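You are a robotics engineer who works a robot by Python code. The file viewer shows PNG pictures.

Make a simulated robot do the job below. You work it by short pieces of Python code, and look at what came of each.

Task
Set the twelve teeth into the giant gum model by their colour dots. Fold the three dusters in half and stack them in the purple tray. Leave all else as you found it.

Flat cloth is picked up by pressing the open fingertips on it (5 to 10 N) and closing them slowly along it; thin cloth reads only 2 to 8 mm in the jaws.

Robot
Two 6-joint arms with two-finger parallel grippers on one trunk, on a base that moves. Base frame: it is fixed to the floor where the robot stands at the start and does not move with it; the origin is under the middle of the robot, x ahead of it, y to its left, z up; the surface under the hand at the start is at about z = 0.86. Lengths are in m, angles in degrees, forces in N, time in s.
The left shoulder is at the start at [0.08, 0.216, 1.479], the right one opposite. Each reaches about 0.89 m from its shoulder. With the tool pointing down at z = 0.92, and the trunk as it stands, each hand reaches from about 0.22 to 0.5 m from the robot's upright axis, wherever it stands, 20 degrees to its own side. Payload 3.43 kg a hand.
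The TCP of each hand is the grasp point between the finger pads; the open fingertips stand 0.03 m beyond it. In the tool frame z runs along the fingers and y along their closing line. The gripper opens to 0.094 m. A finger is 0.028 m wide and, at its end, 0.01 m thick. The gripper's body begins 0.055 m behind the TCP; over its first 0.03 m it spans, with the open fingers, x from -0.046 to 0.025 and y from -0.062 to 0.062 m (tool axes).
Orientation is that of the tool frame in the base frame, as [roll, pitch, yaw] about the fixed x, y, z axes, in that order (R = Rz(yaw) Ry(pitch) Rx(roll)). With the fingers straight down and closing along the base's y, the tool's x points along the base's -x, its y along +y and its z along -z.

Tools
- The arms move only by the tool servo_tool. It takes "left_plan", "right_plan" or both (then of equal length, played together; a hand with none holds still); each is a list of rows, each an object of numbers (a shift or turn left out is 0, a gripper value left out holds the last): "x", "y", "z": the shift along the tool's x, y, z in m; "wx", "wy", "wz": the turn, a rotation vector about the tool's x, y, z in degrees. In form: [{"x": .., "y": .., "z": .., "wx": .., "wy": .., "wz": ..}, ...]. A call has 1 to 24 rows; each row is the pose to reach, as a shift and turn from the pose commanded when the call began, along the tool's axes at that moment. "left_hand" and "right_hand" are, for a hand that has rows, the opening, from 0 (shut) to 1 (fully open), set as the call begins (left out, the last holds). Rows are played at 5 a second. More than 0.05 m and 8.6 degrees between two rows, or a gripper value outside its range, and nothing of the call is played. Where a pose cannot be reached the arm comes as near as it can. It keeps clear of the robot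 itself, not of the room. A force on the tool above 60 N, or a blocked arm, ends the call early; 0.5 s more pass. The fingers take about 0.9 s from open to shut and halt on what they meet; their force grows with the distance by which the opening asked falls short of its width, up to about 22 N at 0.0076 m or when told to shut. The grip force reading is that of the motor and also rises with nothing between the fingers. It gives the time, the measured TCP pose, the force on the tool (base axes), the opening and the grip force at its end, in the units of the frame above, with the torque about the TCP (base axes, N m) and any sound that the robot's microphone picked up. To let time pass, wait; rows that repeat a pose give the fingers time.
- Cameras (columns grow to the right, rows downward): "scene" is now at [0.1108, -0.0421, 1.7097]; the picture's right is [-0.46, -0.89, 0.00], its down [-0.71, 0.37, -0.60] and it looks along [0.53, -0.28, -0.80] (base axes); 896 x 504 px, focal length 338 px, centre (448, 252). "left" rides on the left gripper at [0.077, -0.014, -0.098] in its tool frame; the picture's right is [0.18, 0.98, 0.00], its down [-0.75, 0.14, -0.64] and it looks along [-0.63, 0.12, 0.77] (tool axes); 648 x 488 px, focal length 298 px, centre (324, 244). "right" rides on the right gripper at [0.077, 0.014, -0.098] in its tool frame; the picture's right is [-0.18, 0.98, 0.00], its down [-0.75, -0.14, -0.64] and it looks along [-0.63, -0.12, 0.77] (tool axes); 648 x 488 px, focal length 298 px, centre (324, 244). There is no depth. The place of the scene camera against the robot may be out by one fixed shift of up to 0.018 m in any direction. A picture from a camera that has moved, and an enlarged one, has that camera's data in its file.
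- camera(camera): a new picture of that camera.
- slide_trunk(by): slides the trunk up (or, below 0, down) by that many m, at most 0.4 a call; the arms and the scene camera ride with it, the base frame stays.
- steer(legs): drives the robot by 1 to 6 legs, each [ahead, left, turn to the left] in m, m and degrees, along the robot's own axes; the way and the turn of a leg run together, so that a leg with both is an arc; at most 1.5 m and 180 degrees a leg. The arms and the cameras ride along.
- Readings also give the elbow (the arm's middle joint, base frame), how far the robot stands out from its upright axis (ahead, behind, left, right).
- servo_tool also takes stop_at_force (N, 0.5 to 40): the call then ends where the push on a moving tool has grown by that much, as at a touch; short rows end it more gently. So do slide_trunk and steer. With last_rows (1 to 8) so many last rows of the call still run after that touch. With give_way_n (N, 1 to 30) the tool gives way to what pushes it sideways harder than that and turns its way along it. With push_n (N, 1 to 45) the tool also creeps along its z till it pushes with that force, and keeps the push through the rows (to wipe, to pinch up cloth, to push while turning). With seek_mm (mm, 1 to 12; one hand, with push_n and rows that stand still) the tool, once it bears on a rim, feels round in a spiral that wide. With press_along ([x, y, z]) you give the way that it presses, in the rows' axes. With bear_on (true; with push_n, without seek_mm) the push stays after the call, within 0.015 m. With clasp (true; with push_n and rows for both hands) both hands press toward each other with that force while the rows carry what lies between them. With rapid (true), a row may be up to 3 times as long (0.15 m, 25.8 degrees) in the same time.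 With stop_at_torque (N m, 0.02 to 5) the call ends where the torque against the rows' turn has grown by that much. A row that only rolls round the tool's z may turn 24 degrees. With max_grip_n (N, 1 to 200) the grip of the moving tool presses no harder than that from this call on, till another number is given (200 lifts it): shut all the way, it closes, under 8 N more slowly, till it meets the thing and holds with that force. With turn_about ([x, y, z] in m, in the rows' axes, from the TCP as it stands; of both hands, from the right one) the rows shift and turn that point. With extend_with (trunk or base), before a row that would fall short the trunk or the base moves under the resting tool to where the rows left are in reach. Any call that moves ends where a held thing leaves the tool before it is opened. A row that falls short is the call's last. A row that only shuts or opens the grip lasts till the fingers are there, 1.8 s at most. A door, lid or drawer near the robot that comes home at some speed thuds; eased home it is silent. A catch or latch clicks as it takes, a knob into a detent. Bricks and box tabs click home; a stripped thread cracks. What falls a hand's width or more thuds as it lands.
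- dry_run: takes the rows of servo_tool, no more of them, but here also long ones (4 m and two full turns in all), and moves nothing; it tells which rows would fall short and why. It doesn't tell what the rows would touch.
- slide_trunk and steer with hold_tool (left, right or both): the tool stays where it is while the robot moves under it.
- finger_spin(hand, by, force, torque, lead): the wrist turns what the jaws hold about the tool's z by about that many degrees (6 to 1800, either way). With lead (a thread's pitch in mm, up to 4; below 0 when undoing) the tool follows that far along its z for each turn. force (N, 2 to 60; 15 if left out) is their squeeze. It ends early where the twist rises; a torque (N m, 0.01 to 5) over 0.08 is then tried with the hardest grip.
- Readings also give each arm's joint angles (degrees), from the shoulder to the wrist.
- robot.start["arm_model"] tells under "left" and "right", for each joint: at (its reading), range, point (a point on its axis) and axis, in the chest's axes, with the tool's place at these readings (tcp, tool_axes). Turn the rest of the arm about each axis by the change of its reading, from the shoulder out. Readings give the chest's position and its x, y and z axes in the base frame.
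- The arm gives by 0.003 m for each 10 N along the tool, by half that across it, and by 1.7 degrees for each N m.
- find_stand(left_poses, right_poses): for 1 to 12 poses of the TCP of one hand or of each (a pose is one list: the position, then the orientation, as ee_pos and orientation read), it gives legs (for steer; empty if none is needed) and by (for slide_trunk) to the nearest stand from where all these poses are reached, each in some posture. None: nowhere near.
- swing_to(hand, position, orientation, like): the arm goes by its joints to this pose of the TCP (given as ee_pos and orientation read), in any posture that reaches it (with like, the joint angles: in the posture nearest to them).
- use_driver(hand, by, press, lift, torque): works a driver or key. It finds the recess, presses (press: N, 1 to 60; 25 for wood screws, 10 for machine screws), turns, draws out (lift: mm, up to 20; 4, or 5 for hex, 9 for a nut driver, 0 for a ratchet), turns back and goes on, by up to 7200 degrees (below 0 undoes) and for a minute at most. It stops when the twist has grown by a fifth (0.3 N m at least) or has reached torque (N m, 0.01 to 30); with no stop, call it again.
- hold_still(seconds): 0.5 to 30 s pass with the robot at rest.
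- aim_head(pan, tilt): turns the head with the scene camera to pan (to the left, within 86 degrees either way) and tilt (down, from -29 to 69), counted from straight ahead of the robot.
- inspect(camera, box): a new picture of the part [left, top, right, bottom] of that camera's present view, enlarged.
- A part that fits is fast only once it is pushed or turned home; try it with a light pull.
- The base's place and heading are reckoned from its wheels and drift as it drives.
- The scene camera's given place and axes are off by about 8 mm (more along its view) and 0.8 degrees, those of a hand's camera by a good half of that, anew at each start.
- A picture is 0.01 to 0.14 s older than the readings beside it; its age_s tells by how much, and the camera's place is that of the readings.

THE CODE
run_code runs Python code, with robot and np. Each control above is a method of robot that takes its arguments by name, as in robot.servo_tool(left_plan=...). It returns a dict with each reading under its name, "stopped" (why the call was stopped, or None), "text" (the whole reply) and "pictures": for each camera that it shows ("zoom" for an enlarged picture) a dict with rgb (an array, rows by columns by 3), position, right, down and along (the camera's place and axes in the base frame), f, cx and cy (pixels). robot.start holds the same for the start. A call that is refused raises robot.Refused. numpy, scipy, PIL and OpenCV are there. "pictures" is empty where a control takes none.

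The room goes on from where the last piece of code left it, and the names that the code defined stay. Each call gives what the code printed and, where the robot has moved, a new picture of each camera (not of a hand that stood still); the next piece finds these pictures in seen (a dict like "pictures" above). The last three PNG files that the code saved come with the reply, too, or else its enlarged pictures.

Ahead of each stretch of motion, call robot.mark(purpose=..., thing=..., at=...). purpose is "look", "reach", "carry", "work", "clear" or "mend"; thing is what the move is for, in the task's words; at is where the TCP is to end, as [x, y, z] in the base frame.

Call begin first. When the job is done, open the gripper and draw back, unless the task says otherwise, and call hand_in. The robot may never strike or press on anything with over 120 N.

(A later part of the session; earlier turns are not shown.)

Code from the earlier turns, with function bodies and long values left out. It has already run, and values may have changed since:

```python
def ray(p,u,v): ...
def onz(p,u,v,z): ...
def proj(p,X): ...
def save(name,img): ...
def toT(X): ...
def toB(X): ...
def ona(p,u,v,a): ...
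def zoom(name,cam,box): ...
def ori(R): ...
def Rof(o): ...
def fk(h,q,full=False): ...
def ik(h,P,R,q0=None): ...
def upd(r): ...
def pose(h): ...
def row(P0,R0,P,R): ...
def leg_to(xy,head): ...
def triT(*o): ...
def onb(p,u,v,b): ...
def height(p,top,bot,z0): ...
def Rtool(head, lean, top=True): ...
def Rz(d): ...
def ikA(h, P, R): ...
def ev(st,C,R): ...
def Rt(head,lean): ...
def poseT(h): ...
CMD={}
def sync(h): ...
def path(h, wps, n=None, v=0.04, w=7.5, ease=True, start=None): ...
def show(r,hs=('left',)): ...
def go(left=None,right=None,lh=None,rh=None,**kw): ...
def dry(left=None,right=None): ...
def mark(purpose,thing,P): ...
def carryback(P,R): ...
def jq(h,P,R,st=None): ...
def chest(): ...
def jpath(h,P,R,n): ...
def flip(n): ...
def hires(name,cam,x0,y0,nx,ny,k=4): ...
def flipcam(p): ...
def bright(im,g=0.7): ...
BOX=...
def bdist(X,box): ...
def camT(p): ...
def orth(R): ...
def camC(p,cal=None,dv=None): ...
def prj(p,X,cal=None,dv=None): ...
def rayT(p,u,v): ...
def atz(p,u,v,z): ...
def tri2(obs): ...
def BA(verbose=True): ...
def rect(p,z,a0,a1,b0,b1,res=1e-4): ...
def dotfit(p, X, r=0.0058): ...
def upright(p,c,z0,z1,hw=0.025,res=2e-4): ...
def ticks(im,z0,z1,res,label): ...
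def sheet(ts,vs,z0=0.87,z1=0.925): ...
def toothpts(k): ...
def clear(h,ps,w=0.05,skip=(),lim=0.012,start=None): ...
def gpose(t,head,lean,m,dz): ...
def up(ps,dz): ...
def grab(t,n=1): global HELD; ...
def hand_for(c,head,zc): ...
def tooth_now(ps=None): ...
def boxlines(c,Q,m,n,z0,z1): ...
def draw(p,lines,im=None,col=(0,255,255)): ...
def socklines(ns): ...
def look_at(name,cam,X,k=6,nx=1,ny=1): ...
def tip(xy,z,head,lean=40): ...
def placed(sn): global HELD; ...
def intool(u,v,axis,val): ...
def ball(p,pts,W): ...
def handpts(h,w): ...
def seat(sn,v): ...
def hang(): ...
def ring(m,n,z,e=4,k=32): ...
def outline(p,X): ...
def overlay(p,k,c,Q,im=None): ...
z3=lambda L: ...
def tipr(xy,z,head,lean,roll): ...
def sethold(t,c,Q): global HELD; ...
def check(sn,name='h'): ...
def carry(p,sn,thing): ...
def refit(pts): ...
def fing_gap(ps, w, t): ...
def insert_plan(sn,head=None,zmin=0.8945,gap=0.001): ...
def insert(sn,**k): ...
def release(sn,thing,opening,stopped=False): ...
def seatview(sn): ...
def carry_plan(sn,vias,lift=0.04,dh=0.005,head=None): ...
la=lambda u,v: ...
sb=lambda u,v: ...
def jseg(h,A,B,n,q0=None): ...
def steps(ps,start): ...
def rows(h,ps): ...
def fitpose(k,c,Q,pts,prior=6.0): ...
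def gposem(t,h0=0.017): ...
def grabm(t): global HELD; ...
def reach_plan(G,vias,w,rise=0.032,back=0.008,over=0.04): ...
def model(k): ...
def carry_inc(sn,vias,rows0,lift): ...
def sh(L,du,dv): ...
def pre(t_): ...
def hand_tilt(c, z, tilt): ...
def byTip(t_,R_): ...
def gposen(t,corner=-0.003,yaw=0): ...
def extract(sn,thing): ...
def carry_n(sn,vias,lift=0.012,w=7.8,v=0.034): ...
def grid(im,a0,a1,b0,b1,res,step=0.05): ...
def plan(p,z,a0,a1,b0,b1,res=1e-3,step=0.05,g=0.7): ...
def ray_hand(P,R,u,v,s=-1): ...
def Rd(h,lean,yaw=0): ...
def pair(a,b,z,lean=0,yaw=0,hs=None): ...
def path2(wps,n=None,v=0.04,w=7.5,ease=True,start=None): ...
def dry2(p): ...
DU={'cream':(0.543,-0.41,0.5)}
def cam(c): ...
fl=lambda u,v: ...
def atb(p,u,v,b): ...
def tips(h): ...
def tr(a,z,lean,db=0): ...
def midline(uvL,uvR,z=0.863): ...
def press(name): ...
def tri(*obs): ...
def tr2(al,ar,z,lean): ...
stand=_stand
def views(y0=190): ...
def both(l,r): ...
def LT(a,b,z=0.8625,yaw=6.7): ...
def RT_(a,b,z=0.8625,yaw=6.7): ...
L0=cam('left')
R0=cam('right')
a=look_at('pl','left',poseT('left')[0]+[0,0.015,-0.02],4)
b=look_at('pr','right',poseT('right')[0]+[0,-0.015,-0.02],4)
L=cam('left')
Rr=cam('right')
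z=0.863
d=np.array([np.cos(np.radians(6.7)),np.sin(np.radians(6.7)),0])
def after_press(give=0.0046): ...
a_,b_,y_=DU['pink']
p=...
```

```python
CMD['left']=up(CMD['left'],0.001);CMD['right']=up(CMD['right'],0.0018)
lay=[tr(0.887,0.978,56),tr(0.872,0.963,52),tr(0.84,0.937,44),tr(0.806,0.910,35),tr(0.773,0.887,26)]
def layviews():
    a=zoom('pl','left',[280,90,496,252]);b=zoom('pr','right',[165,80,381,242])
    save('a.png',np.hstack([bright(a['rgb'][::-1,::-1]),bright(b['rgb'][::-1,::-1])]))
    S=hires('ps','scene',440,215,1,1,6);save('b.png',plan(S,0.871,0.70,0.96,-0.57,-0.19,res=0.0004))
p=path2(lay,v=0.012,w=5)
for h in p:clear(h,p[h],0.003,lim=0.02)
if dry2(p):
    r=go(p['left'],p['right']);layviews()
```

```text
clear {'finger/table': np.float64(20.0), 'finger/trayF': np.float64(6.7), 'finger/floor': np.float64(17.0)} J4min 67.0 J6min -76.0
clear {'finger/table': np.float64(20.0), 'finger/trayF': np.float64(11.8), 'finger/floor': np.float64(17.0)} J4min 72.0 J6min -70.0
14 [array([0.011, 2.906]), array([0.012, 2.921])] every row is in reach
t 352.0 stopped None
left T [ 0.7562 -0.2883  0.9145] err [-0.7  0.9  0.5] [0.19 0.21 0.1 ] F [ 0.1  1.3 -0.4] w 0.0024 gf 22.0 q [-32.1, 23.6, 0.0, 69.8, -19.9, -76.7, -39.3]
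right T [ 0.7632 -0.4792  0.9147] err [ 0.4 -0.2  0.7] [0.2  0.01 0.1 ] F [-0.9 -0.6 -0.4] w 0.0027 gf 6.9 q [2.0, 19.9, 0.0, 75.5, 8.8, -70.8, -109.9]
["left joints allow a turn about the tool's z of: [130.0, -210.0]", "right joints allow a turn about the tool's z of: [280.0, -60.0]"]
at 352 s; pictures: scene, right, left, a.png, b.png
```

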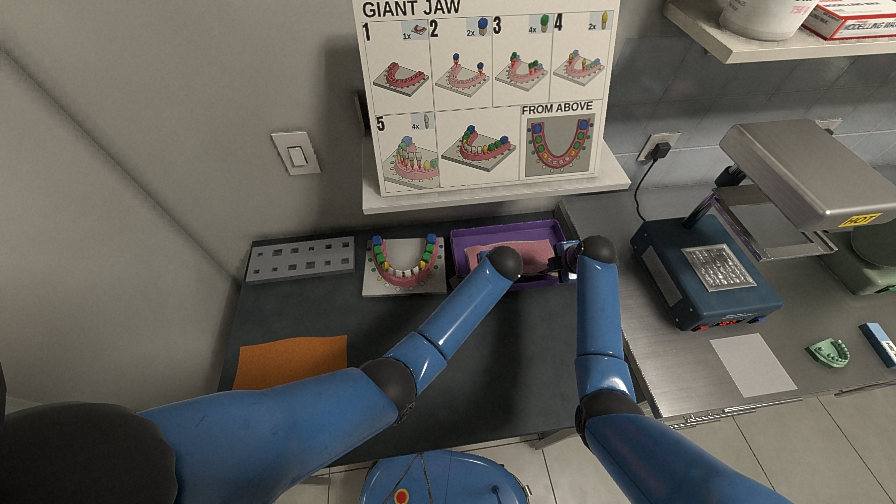

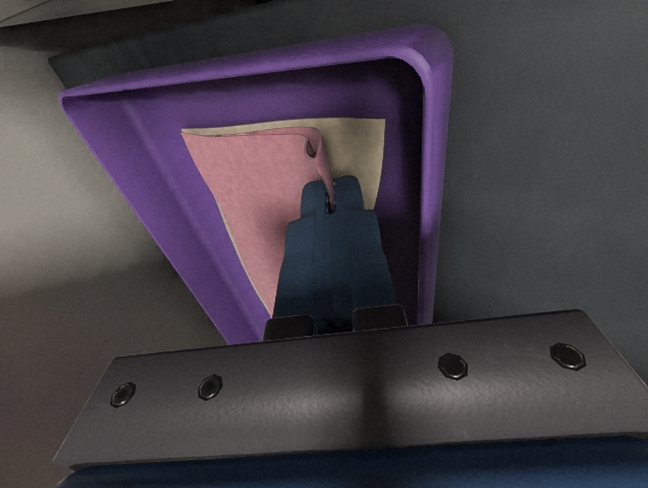

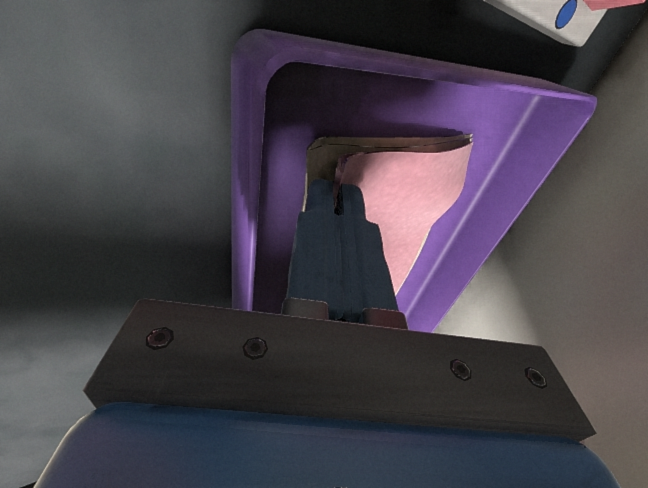

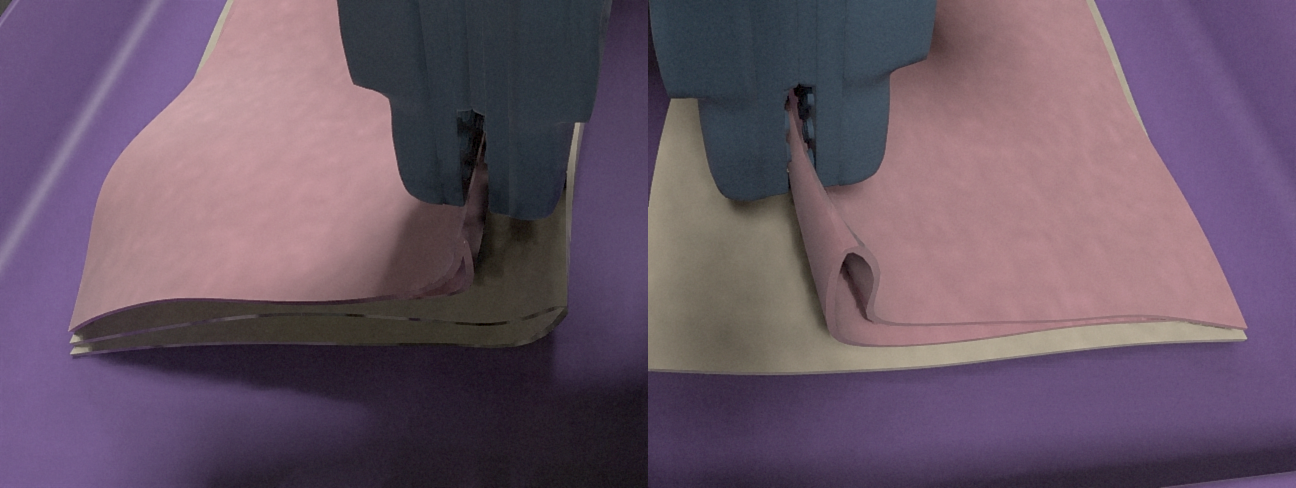

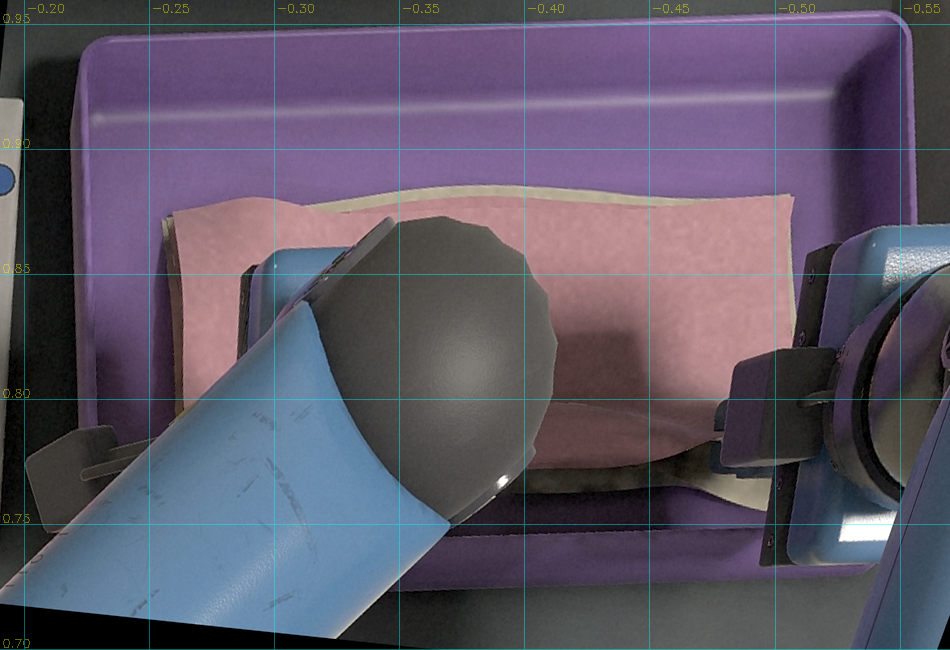

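```python
a=zoom('pl','left',[385,120,493,201]);b=zoom('pr','left',[320,115,428,196])
save('a.png',np.hstack([bright(a['rgb'][::-1,::-1],.55),bright(b['rgb'][::-1,::-1],.55)]))
z=zoom('z','scene',[455,232,519,268]);save('b.png',bright(z['rgb']))
```

```text
at 352 s; pictures: a.png, b.png
```

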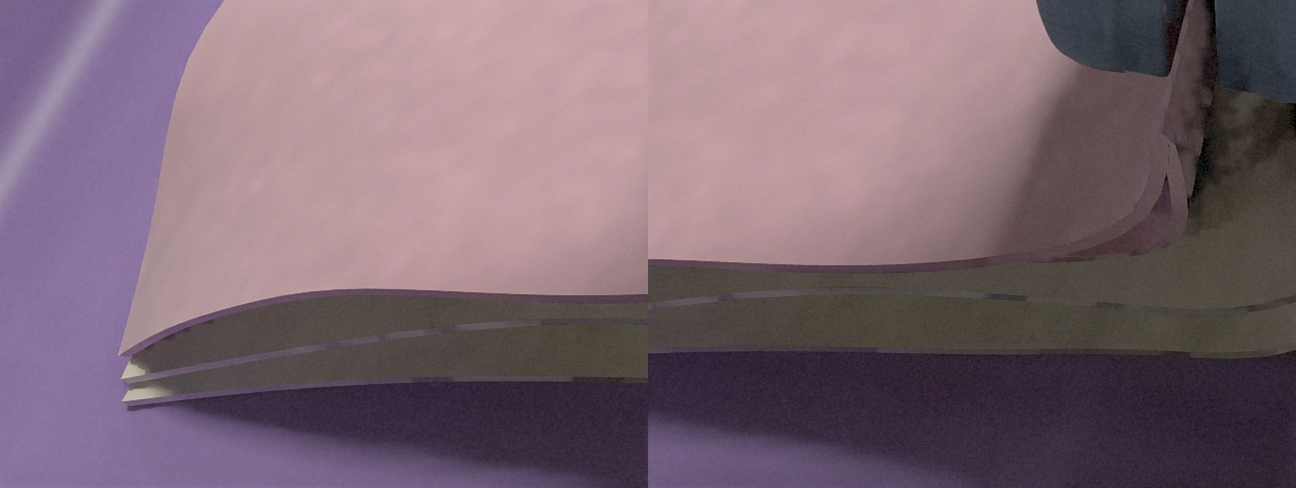

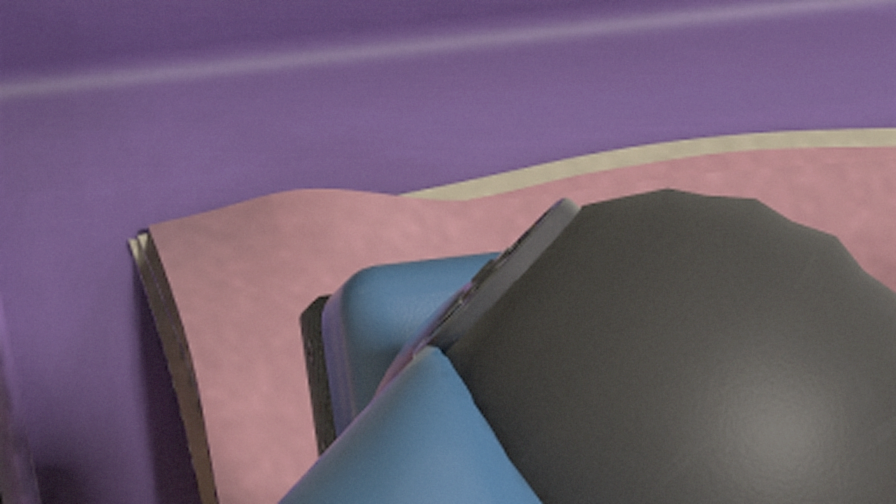

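```python
lift=[tr(0.793,0.918,33),tr(0.812,0.972,43),tr(0.795,1.005,42),tr(0.748,1.003,32)]
p=path2(lift,v=0.018,w=5)
for h in p:clear(h,p[h],0.003,lim=0.03,skip=('table','floor'))
if dry2(p):
    mark('mend','pink duster',tr(0.87,0.887,17)['left'][0]);r=go(p['left'],p['right'])
    r=upd(robot.slide_trunk(by=-0.075,hold_tool='both'));show(r,('left','right'));print(stand())
    a=zoom('pl','left',[170,50,386,212]);b=zoom('pr','right',[275,40,491,202])
    save('a.png',np.hstack([bright(a['rgb'][::-1,::-1]),bright(b['rgb'][::-1,::-1])]))
    a=hires('ps','scene',445,200,1,1,6);save('b.png',bright(a['rgb']))
```

```text
clear {'finger/trayF': np.float64(8.8)} J4min 70.0 J6min -93.0
clear {'finger/trayF': np.float64(13.8), 'body/shelf': np.float64(29.9)} J4min 76.0 J6min -86.0
11 [array([0.017, 3.891]), array([0.017, 3.891])] every row is in reach
t 354.7 stopped None
left T [ 0.7282 -0.2893  1.0292] err [-0.9  0.7  0.8] [0.29 0.21 0.2 ] F [ 1.1  0.2 -0.6] w 0.0024 gf 22.5 q [-36.5, 20.8, 0.0, 93.0, -25.3, -93.3, -42.8]
right T [ 0.7351 -0.4802  1.0284] err [-0.1 -0.2 -0. ] [ 0.01 -0.2   0.  ] F [-0.6 -0.8 -0.1] w 0.0027 gf 7.2 q [3.9, 15.3, 0.0, 101.0, 10.9, -85.8, -108.5]
["left joints allow a turn about the tool's z of: [130.0, -210.0]", "right joints allow a turn about the tool's z of: [280.0, -60.0]"]
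t 356.5 stopped None
left T [ 0.7287 -0.2896  1.0298] err [-0.5  0.5  1.4] [0.2  0.11 0.2 ] F [-0.9  1.  -1.7] w 0.0024 gf 22.1 q [-36.5, 25.5, 0.0, 100.1, -26.1, -103.9, -47.9]
right T [ 0.7354 -0.4799  1.0295] err [0.3 0.  1.1] [ 0.11 -0.2  -0.  ] F [-0.7 -0.4  0. ] w 0.0027 gf 6.3 q [3.9, 20.5, 0.0, 108.1, 11.0, -97.9, -106.1]
(np.float64(0.19488792720196285), np.float64(-0.11511731334131471), -14.899999999999999, np.float64(1.3604))
at 357 s; pictures: scene, right, left, a.png, b.png
```

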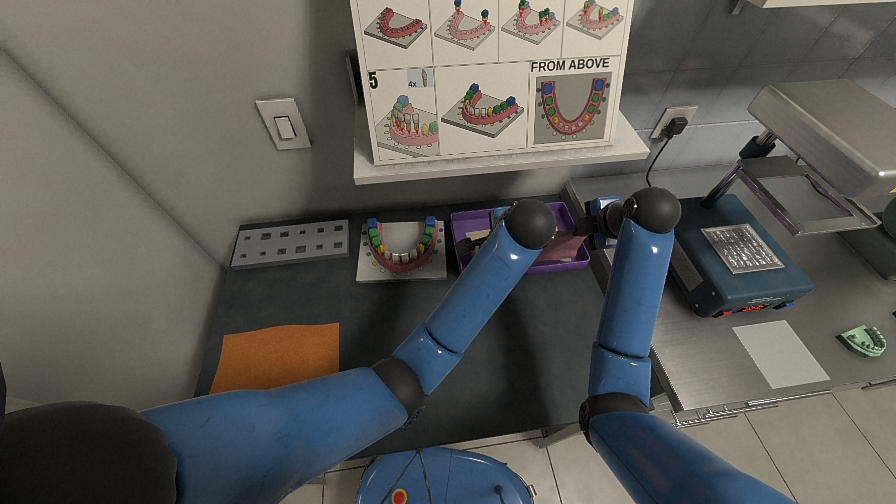

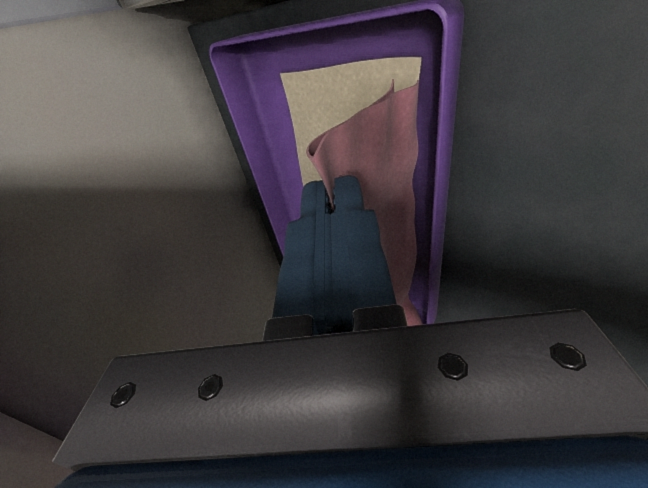

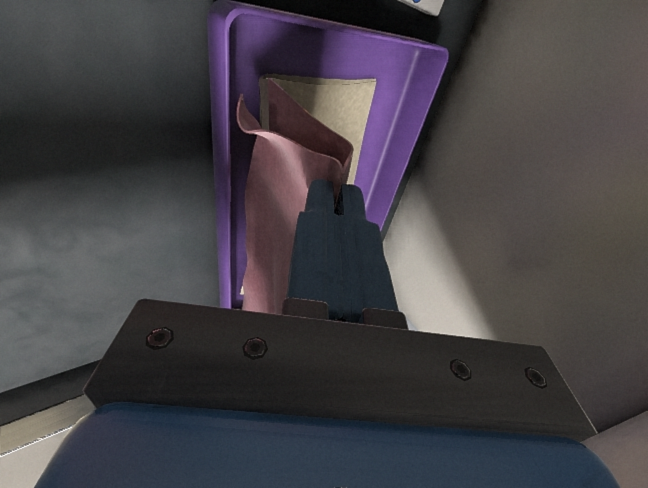

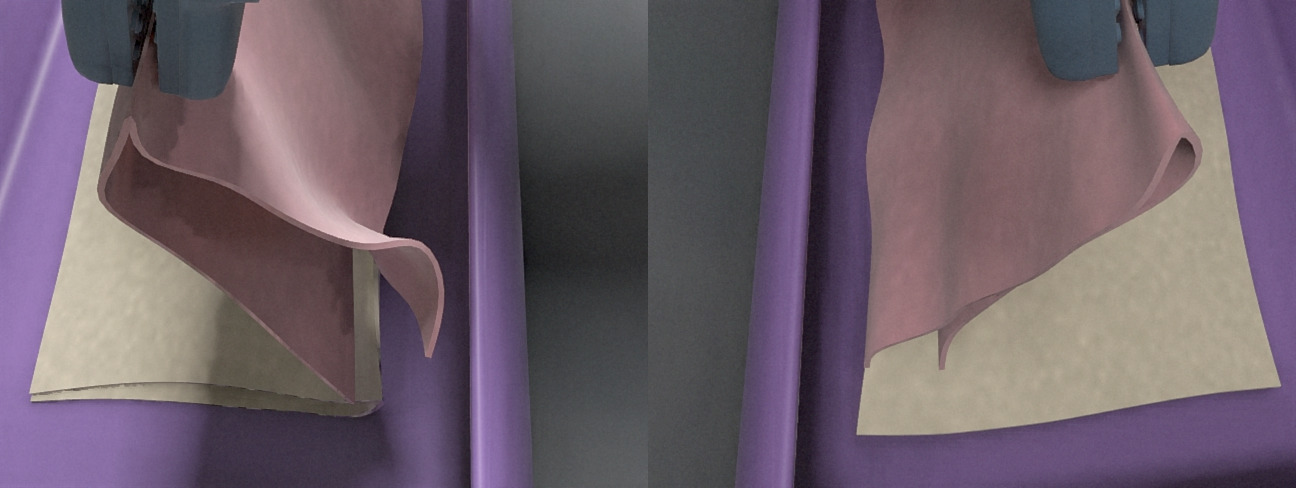

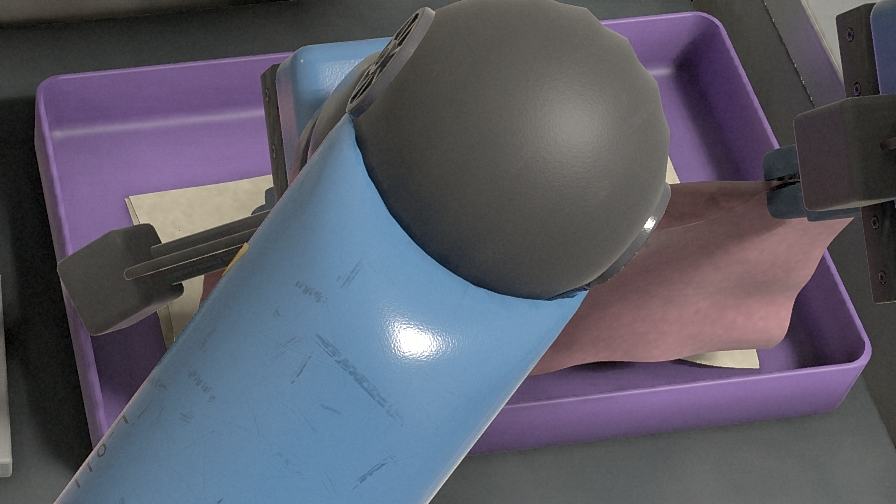

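```python
lay=[tr(0.764,0.985,33),tr(0.782,0.967,35),tr(0.811,0.939,35),tr2(0.841,0.842,0.911,30),tr2(0.870,0.873,0.887,18)]
p=path2(lay,v=0.012,w=4)
for h in p:clear(h,p[h],0.003,lim=0.03,skip=('table',))
def revviews():
    a=zoom('pl','left',[60,70,384,314]);b=zoom('pr','right',[300,50,624,294])
    save('a.png',np.hstack([bright(a['rgb'][::-1,::-1]),bright(b['rgb'][::-1,::-1])]))
    S=hires('ps','scene',445,195,1,1,6);save('b.png',plan(S,0.872,0.70,0.96,-0.57,-0.19,res=0.0004))
if dry2(p):
    r=go(p['left'],p['right']);revviews()
```

```text
clear {'finger/floor': np.float64(18.4), 'wrist/shelf': np.float64(25.8), 'forearm/shelf': np.float64(23.4)} J4min 53.0 J6min -103.0
clear {'finger/floor': np.float64(18.4), 'wrist/shelf': np.float64(25.6), 'forearm/shelf': np.float64(20.8)} J4min 48.0 J6min -98.0
16 [array([0.011, 3.375]), array([0.012, 3.285])] every row is in reach
t 360.5 stopped None
left T [ 0.8562 -0.2838  0.9158] err [-1.6  2.2  0.3] [0.4  0.01 0.  ] F [-0.5 -0.7 -0.2] w 0.0024 gf 22.1 q [-22.8, 41.6, 0.0, 54.4, -11.7, -82.3, -50.4]
right T [ 0.8669 -0.4755  0.9159] err [0.2 0.3 0.4] [-0.2   0.09  0.3 ] F [-0.4 -0.2 -0.9] w 0.0027 gf 6.5 q [-2.2, 45.3, 0.0, 47.7, 4.5, -75.6, -105.4]
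["left joints allow a turn about the tool's z of: [120.0, -220.0]", "right joints allow a turn about the tool's z of: [270.0, -60.0]"]
at 361 s; pictures: scene, right, left, a.png, b.png
```

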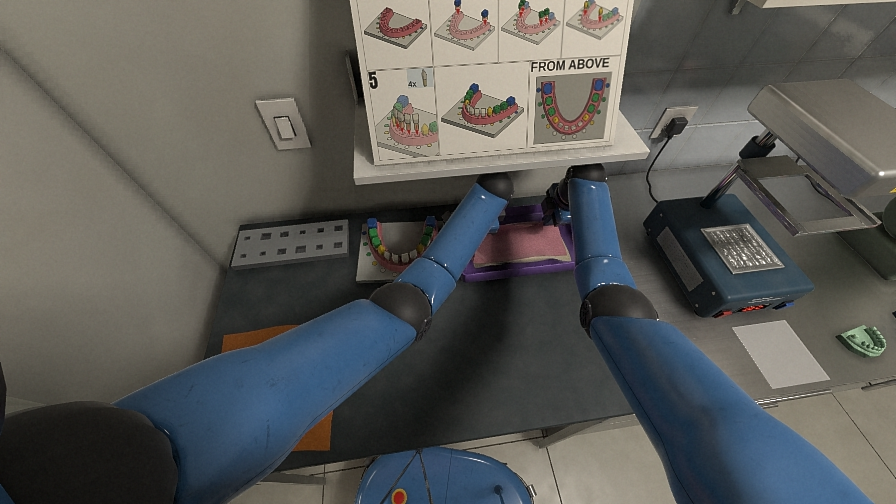

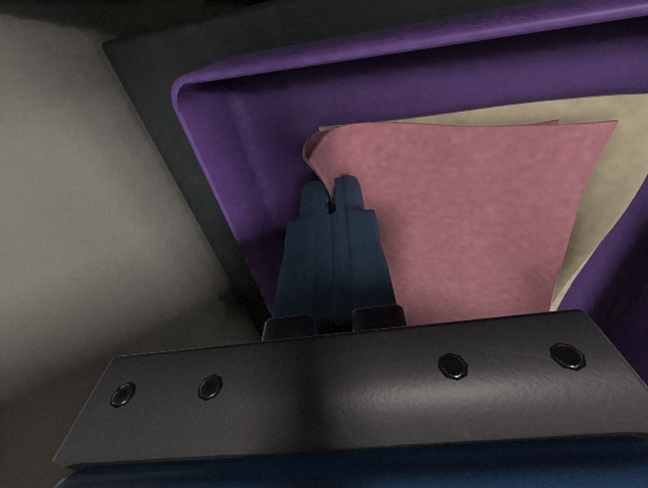

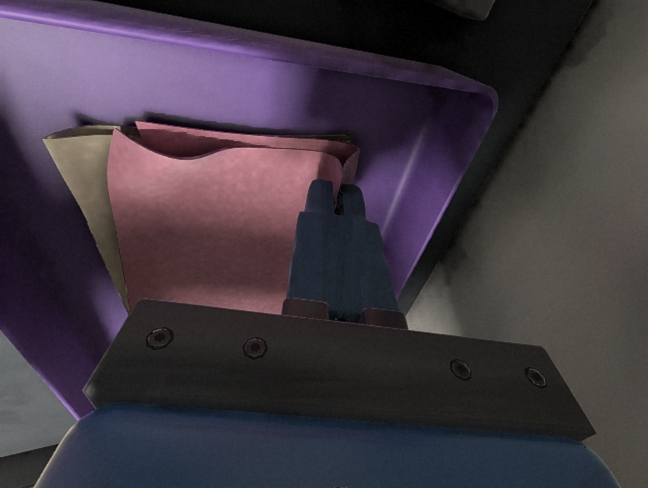

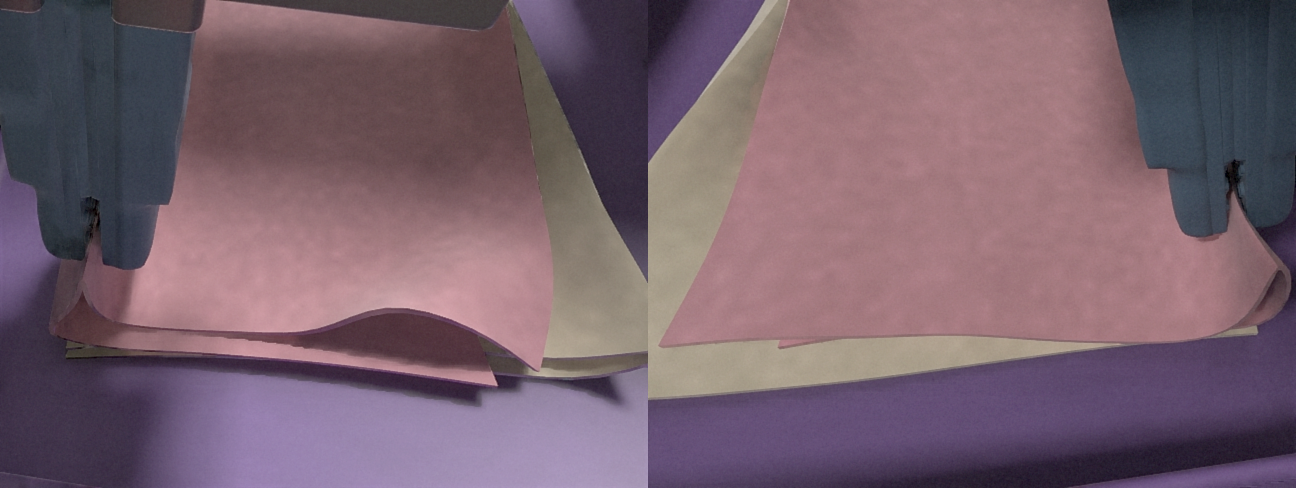

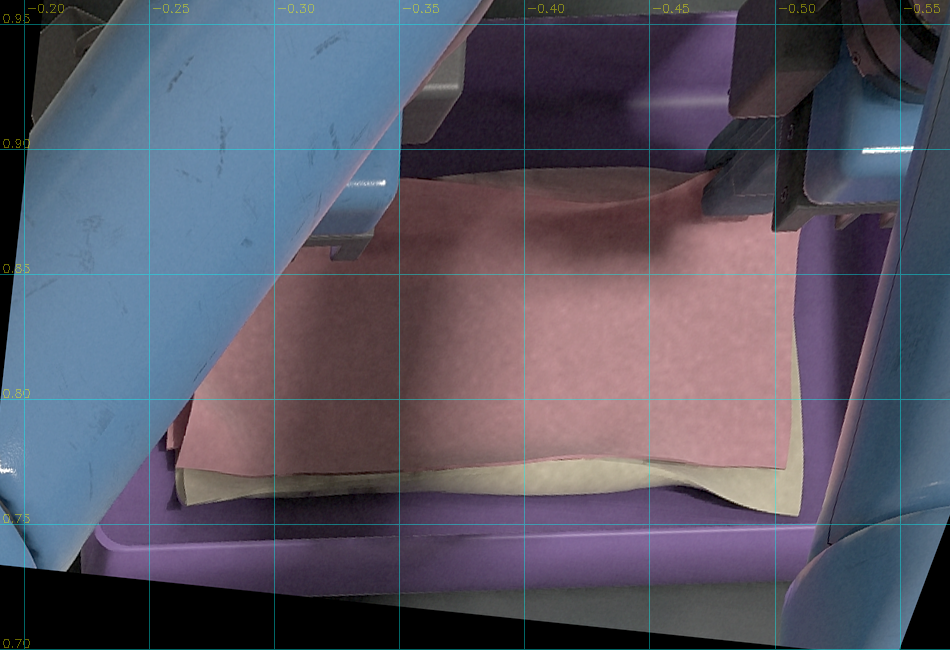

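```python
p=path2([tr2(0.873,0.883,0.886,20)],n=2)
r=go(p['left'],p['right'])
out=[tr2(0.873,0.883,0.886,20),tr2(0.879,0.887,0.884,22),tr2(0.887,0.893,0.883,25),tr2(0.893,0.897,0.884,28),tr2(0.893,0.896,0.897,33),tr2(0.885,0.887,0.917,39),tr2(0.86,0.861,0.94,42),tr(0.825,0.952,40),tr(0.785,0.957,35),tr(0.755,0.958,31)]
p={h:[x[h] for x in out] for h in('left','right')}
for h in p:clear(h,p[h],0.012,lim=0.03,skip=('table',))
if dry2(p):
    mark('clear','pink duster',p['left'][-1][0]);r=go(p['left'],p['right'],0.135,0.135)
    a=zoom('pl','left',[220,50,436,212]);b=zoom('pr','right',[225,40,441,202])
    save('a.png',np.hstack([bright(a['rgb'][::-1,::-1]),bright(b['rgb'][::-1,::-1])]))
```

```text
t 361.4 stopped None
left T [ 0.8591 -0.2839  0.9138] err [-0.6  2.  -0.4] [0.1 0.1 0.4] F [-1.1 -0.3  0.8] w 0.0024 gf 21.7 q [-23.0, 41.0, 0.0, 54.9, -12.9, -80.7, -49.5]
right T [ 0.876  -0.4747  0.9145] err [0.3 0.8 0.3] [-0.1 -0.1  0.1] F [-0.1  0.2 -0.2] w 0.0027 gf 6.6 q [-2.2, 45.7, 0.0, 46.3, 5.1, -72.4, -105.3]
["left joints allow a turn about the tool's z of: [120.0, -220.0]", "right joints allow a turn about the tool's z of: [270.0, -60.0]"]
clear {'finger/trayB': np.float64(13.5), 'finger/floor': np.float64(11.2), 'forearm/shelf': np.float64(27.2)} J4min 54.0 J6min -97.0
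clear {'finger/trayB': np.float64(3.5), 'finger/floor': np.float64(11.2), 'forearm/shelf': np.float64(22.5)} J4min 46.0 J6min -91.0
10 [array([0.038, 6.   ]), array([0.038, 6.   ])] every row is in reach
t 364.5 stopped None
left T [ 0.7356 -0.2884  0.984 ] err [-1.   1.4  0.3] [ 0.31 -0.29 -0.  ] F [ 0.8  0.4 -0.3] w 0.0126 gf 0.0 q [-35.6, 23.2, 0.0, 95.1, -24.7, -97.4, -45.5]
right T [ 0.7432 -0.479   0.9846] err [0.6 0.7 0.9] [ 0.  -0.  -0.1] F [-0.6 -0.3 -1.4] w 0.0126 gf 0.0 q [3.2, 18.7, 0.0, 102.2, 10.1, -91.4, -107.0]
["left joints allow a turn about the tool's z of: [120.0, -210.0]", "right joints allow a turn about the tool's z of: [280.0, -60.0]"]
at 364 s; pictures: scene, right, left, a.png
```

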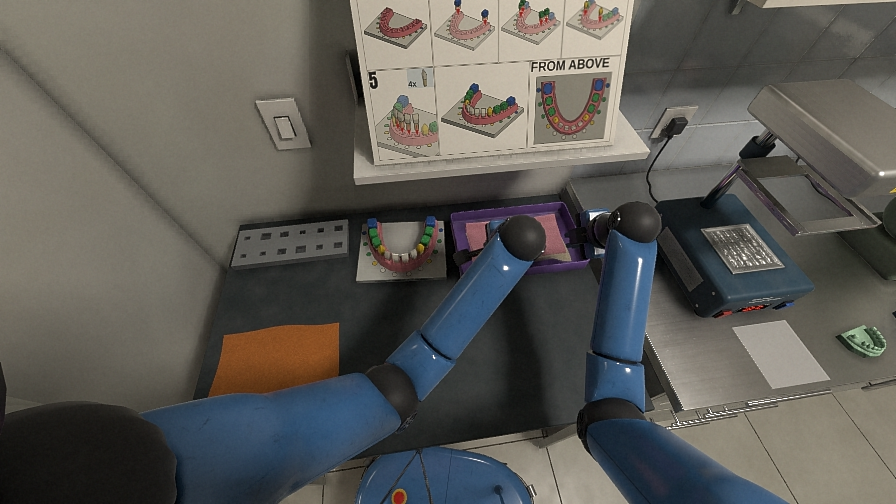

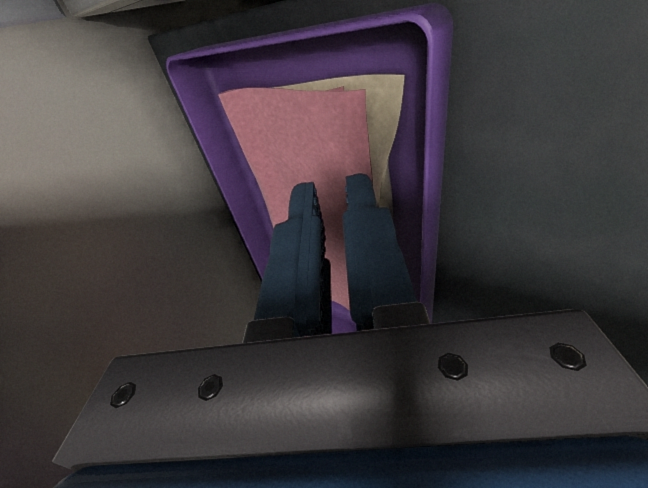

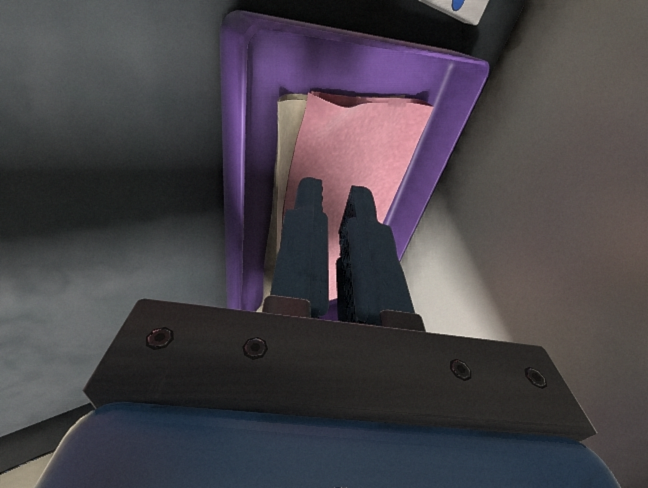

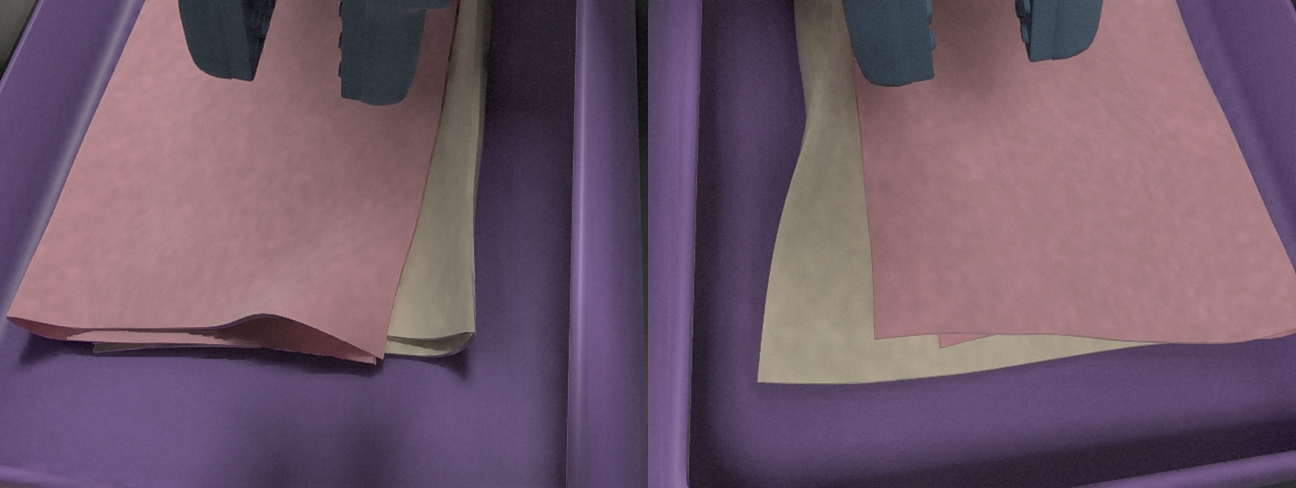

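```python
DU['orange']=(0.528,0.192,0.5);a_,b_,y_=DU['orange']
p=path2([pair(0.70,-0.35,0.945,27,1.5),pair(0.655,-0.25,0.925,24,1)])
for h in p:clear(h,p[h],0.045,lim=0.03)
if dry2(p):
    mark('reach','orange duster',pair(a_,b_,0.862,0,y_)['left'][0]);r=go(p['left'],p['right'],0.45,0.45)
    r=upd(robot.slide_trunk(by=0.075,hold_tool='both'));show(r,('left','right'));print(stand())
    S=hires('ps','scene',440,215,1,1,6);save('b.png',plan(S,0.871,0.70,0.96,-0.57,-0.19,res=0.0004))
    S=hires('po','scene',190,322,1,1,4);save('a.png',plan(S,0.863,0.37,0.70,0.02,0.40,res=0.0005))
    seq=[pair(0.58,0.0,0.92,10,y_),pair(a_,b_,0.89,0,y_),pair(a_,b_,0.862,0,y_),pair(a_+0.003,b_,0.945,12,y_),pair(a_+0.02,b_-0.02,0.992,23,y_),pair(0.6,0,1.02,33,y_)]
    print(robot.dry_run(left_plan=rows('left',[x['left'] for x in seq]),right_plan=rows('right',[x['right'] for x in seq]))['text'])
    print([[jq(h,*x[h])[0].astype(int).tolist() for h in x] for x in seq])
```

```text
clear {} J4min 96.0 J6min -105.0
clear {} J4min 103.0 J6min -98.0
6 [array([0.035, 2.187]), array([0.035, 2.178])] every row is in reach
t 366.2 stopped None
left T [ 0.6397 -0.1546  0.9539] err [-1.4  0.6  1.5] [-0.1 -0.1  0.1] F [-0.4 -0.2 -1. ] w 0.0425 gf 0.0 q [-30.1, 0.0, 0.0, 123.2, -17.7, -105.2, -51.2]
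right T [ 0.6441 -0.3452  0.9525] err [-0.4  0.   0.1] [ 0.2  0.1 -0.1] F [-0.4 -0.2 -0.2] w 0.0425 gf 0.1 q [-14.5, 3.1, 0.0, 119.4, 0.7, -98.6, -91.1]
["left joints allow a turn about the tool's z of: [120.0, -220.0]", "right joints allow a turn about the tool's z of: [260.0, -80.0]"]
t 367.8 stopped None
left T [ 0.6389 -0.1547  0.9531] err [-2.3  0.5  0.7] [0.1 0.1 0.2] F [-0.8  0.7 -0.8] w 0.0425 gf 0.0 q [-30.2, -3.9, 0.0, 113.2, -17.1, -92.2, -46.9]
right T [ 0.6435 -0.3454  0.9523] err [-0.9 -0.2 -0.1] [0.2 0.2 0. ] F [-0.1 -0.  -0.5] w 0.0425 gf 0.0 q [-14.3, -0.8, 0.0, 109.7, 0.9, -85.1, -91.4]
(np.float64(0.19453281993398738), np.float64(-0.11484546995215285), -14.899999999999999, np.float64(1.4349))
left hand would fall short: row 2, 3, 4, 5, 6 (row 2: the arm would meet the robot's body; short by 0.189 m and 10.0 degrees; no clear posture reaches the last pose from here; it does with the base -0.071 m ahead and 0.071 to the left; it does with the tool turned by [6.0, 14.0, 0.0] degrees about the base axes; with extend_with the robot looks for a place from which the rows are in reach)
right hand would fall short: row 2, 3, 4, 5, 6 (row 2: the arm would meet the robot's body; short by 0.158 m and 8.0 degrees; no clear posture reaches the last pose from here; it does with the base -0.1 m ahead and 0.0 to the left and the trunk moved by -0.15; with extend_with the robot looks for a place from which the rows are in reach)
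[[[21, -22, 130, -1, -99, 95], [52, 9, 100, -6, -101, -55]], [[62, -9, 116, 0, -106, 136], [70, 32, 61, 0, -93, -36]], [[62, -10, 111, 0, -101, 136], [70, 32, 55, 0, -87, -36]], [[69, -12, 127, -10, -108, 140], [74, 27, 78, -10, -98, -34]], [[71, -15, 136, -20, -107, 138], [75, 23, 90, -20, -100, -36]], [[23, -31, 148, -4, -84, 97], [59, 5, 117, -22, -97, -54]]]
at 368 s; pictures: scene, right, left, b.png, a.png
```

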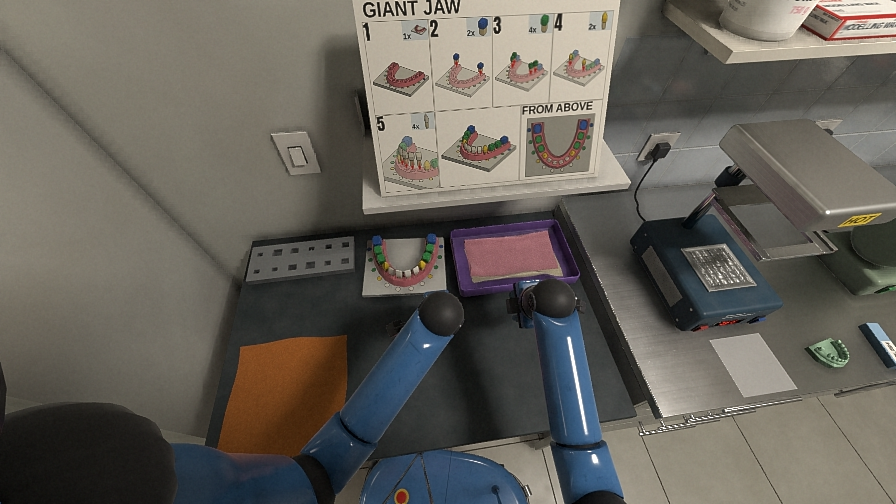

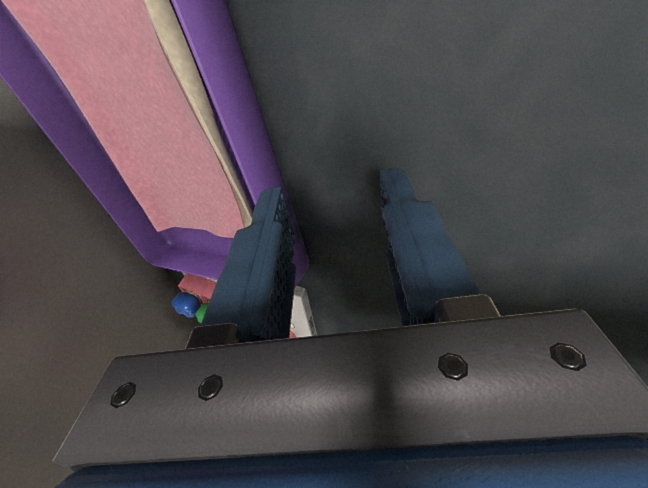

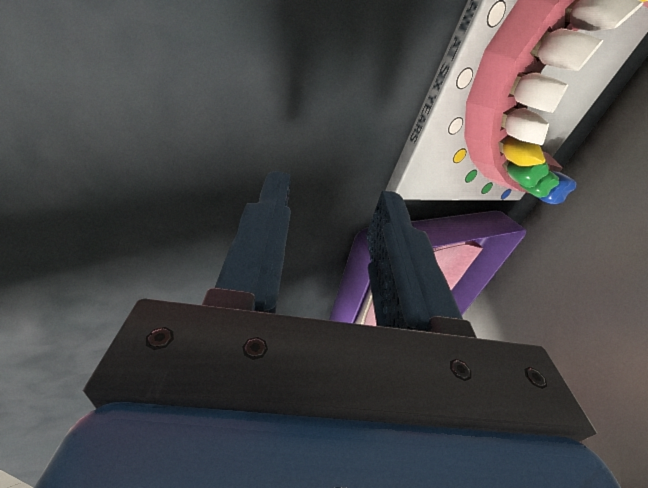

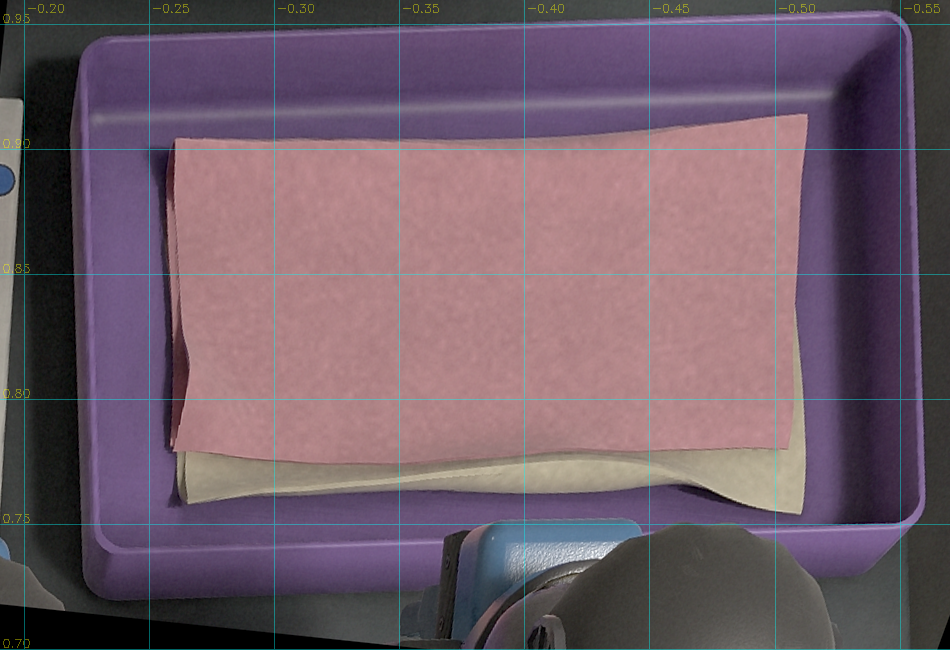

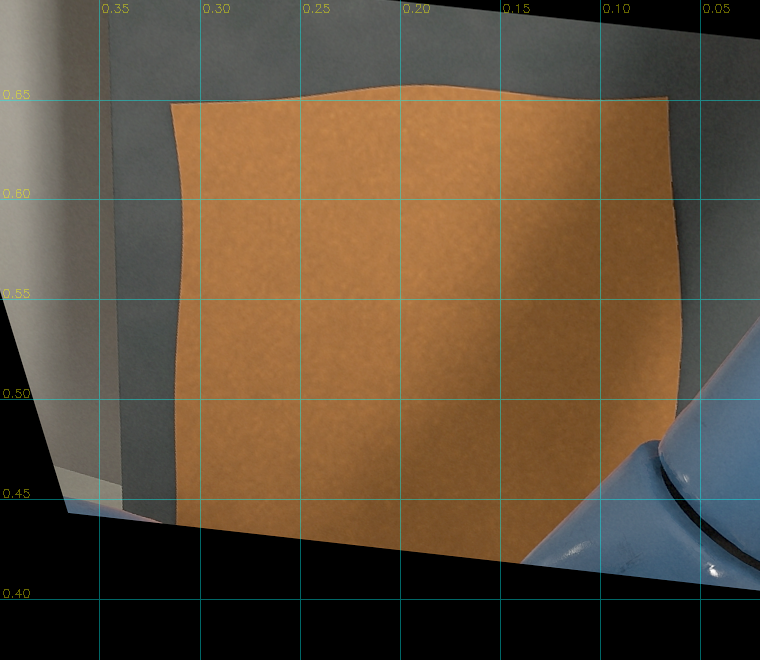

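```python
DU['orange']=(0.526,0.190,0.6);a_,b_,y_=DU['orange']
st0=stand();st1=(st0[0],st0[1],st0[2]+35,st0[3])
seq=[pair(a_,b_,0.89,0,y_),pair(a_,b_,0.862,0,y_),pair(a_+0.003,b_,0.945,12,y_),pair(a_+0.02,b_-0.02,0.992,23,8),pair(0.57,0.12,1.02,33,22)]
print([[jq(h,*x[h],st=st1)[0].astype(int).tolist() for h in x] for x in seq])
# sweep of the hands during the turn
c=np.array([st0[0],st0[1],0]);sw={h:[(c+Rz(t)@(CMD[h][0]-c),Rz(t)@CMD[h][1]) for t in range(5,40,5)] for h in('left','right')}
for h in sw:
    hp=handpts(h,0.043);m={}
    for P,R in sw[h]:
        for k,v in hp.items():
            for n,bx in BOX.items():m[k,n]=min(m.get((k,n),9),(bdist(v[:,:3]@R.T+P,bx)-v[:,3]).min())
    print(h,{k:round(v*1000) for k,v in m.items() if v<0.045})
r=upd(robot.steer(legs=[[0,0,35]]));sync('left');sync('right');show(r,('left','right'));print(stand())
```

```text
[[[7, 3, 103, 0, -106, 117], [44, 11, 92, 0, -103, -26]], [[7, 2, 98, 0, -101, 117], [44, 11, 87, 0, -98, -26]], [[11, -2, 117, -6, -105, 118], [50, 10, 103, -12, -108, -24]], [[9, -7, 129, -8, -100, 108], [50, 7, 113, -21, -108, -36]], [[-9, -16, 138, 6, -90, 81], [42, -2, 126, -21, -97, -57]]]
left {}
right {('finger', 'trayF'): 32, ('finger', 'trayL'): 32}
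t 369.7 stopped None
left T [0.5835 0.1042 0.9534] err [0. 0. 0.] [0. 0. 0.] F [-1.   0.1 -0.5] w 0.0425 gf 0.0 q [-30.2, -3.9, 0.0, 113.3, -17.1, -92.3, -47.0]
right T [ 0.6953 -0.0503  0.9529] err [0. 0. 0.] [0. 0. 0.] F [-0.4 -0.2 -0.4] w 0.0425 gf 0.1 q [-14.4, -0.7, 0.0, 109.8, 0.8, -85.2, -91.4]
(np.float64(0.19445176123044586), np.float64(-0.1139949233710768), 19.8, np.float64(1.4345))
at 370 s; pictures: scene, right, left
```

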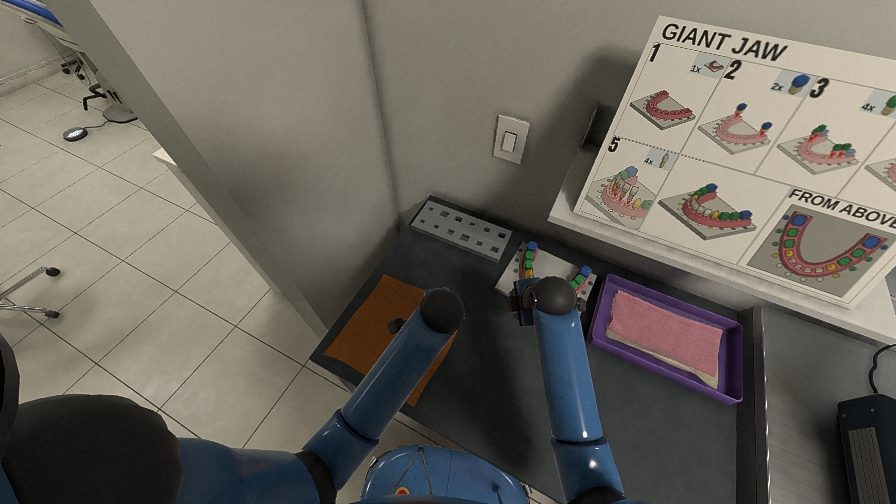

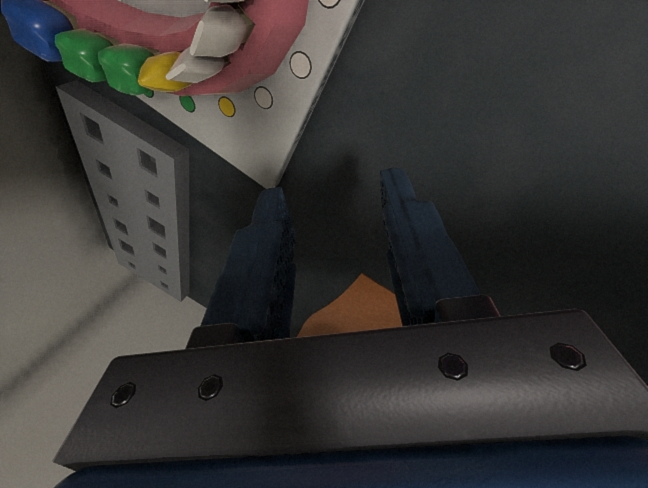

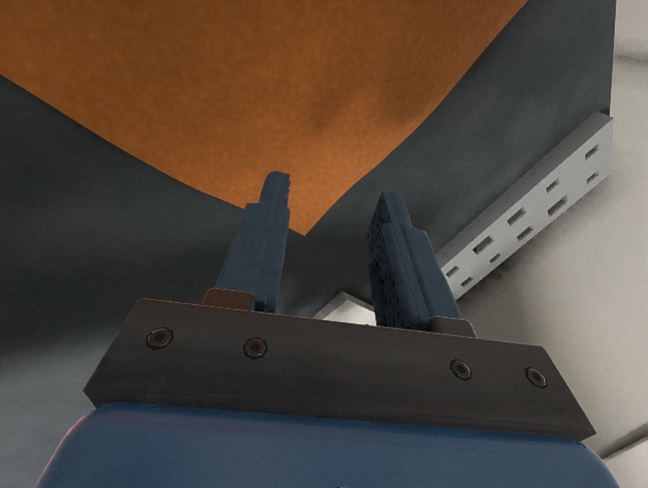

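```python
S=cam('scene');print([atz(S,*uv,0.863) for uv in((385,276),(326,355),(412,406))])
a_,b_,y_=DU['orange']
p=path2([pair(a_+0.012,b_-0.015,0.903,2,4),pair(a_,b_,0.885,0,y_)])
for h in p:clear(h,p[h],0.043,lim=0.04)
if dry2(p):r=go(p['left'],p['right'])
```

```text
[array([0.6525, 0.3055, 0.863 ]), array([0.4061, 0.3052, 0.863 ]), array([0.4064, 0.0688, 0.863 ])]
clear {'finger/table': np.float64(23.0)} J4min 102.0 J6min -106.0
clear {'finger/table': np.float64(23.0)} J4min 91.0 J6min -104.0
7 [array([0.033, 7.138]), array([0.038, 7.236])] every row is in reach
t 371.5 stopped None
left T [0.5249 0.2845 0.9152] err [-0.1 -0.5  0.2] [-0.4  0.1 -0. ] F [-0.5 -0.   0.8] w 0.0425 gf 0.1 q [8.1, 2.5, 0.0, 102.5, 0.3, -105.2, -116.9]
right T [0.5271 0.0941 0.9149] err [ 0.1 -0.9 -0.1] [ 0.1  0.  -0.2] F [-0.  -0.7 -0.6] w 0.0425 gf 0.1 q [-44.9, 11.6, 0.0, 90.9, 0.0, -102.5, -26.0]
["left joints allow a turn about the tool's z of: [50.0, -280.0]", "right joints allow a turn about the tool's z of: [190.0, -140.0]"]
at 371 s; pictures: scene, right, left
```

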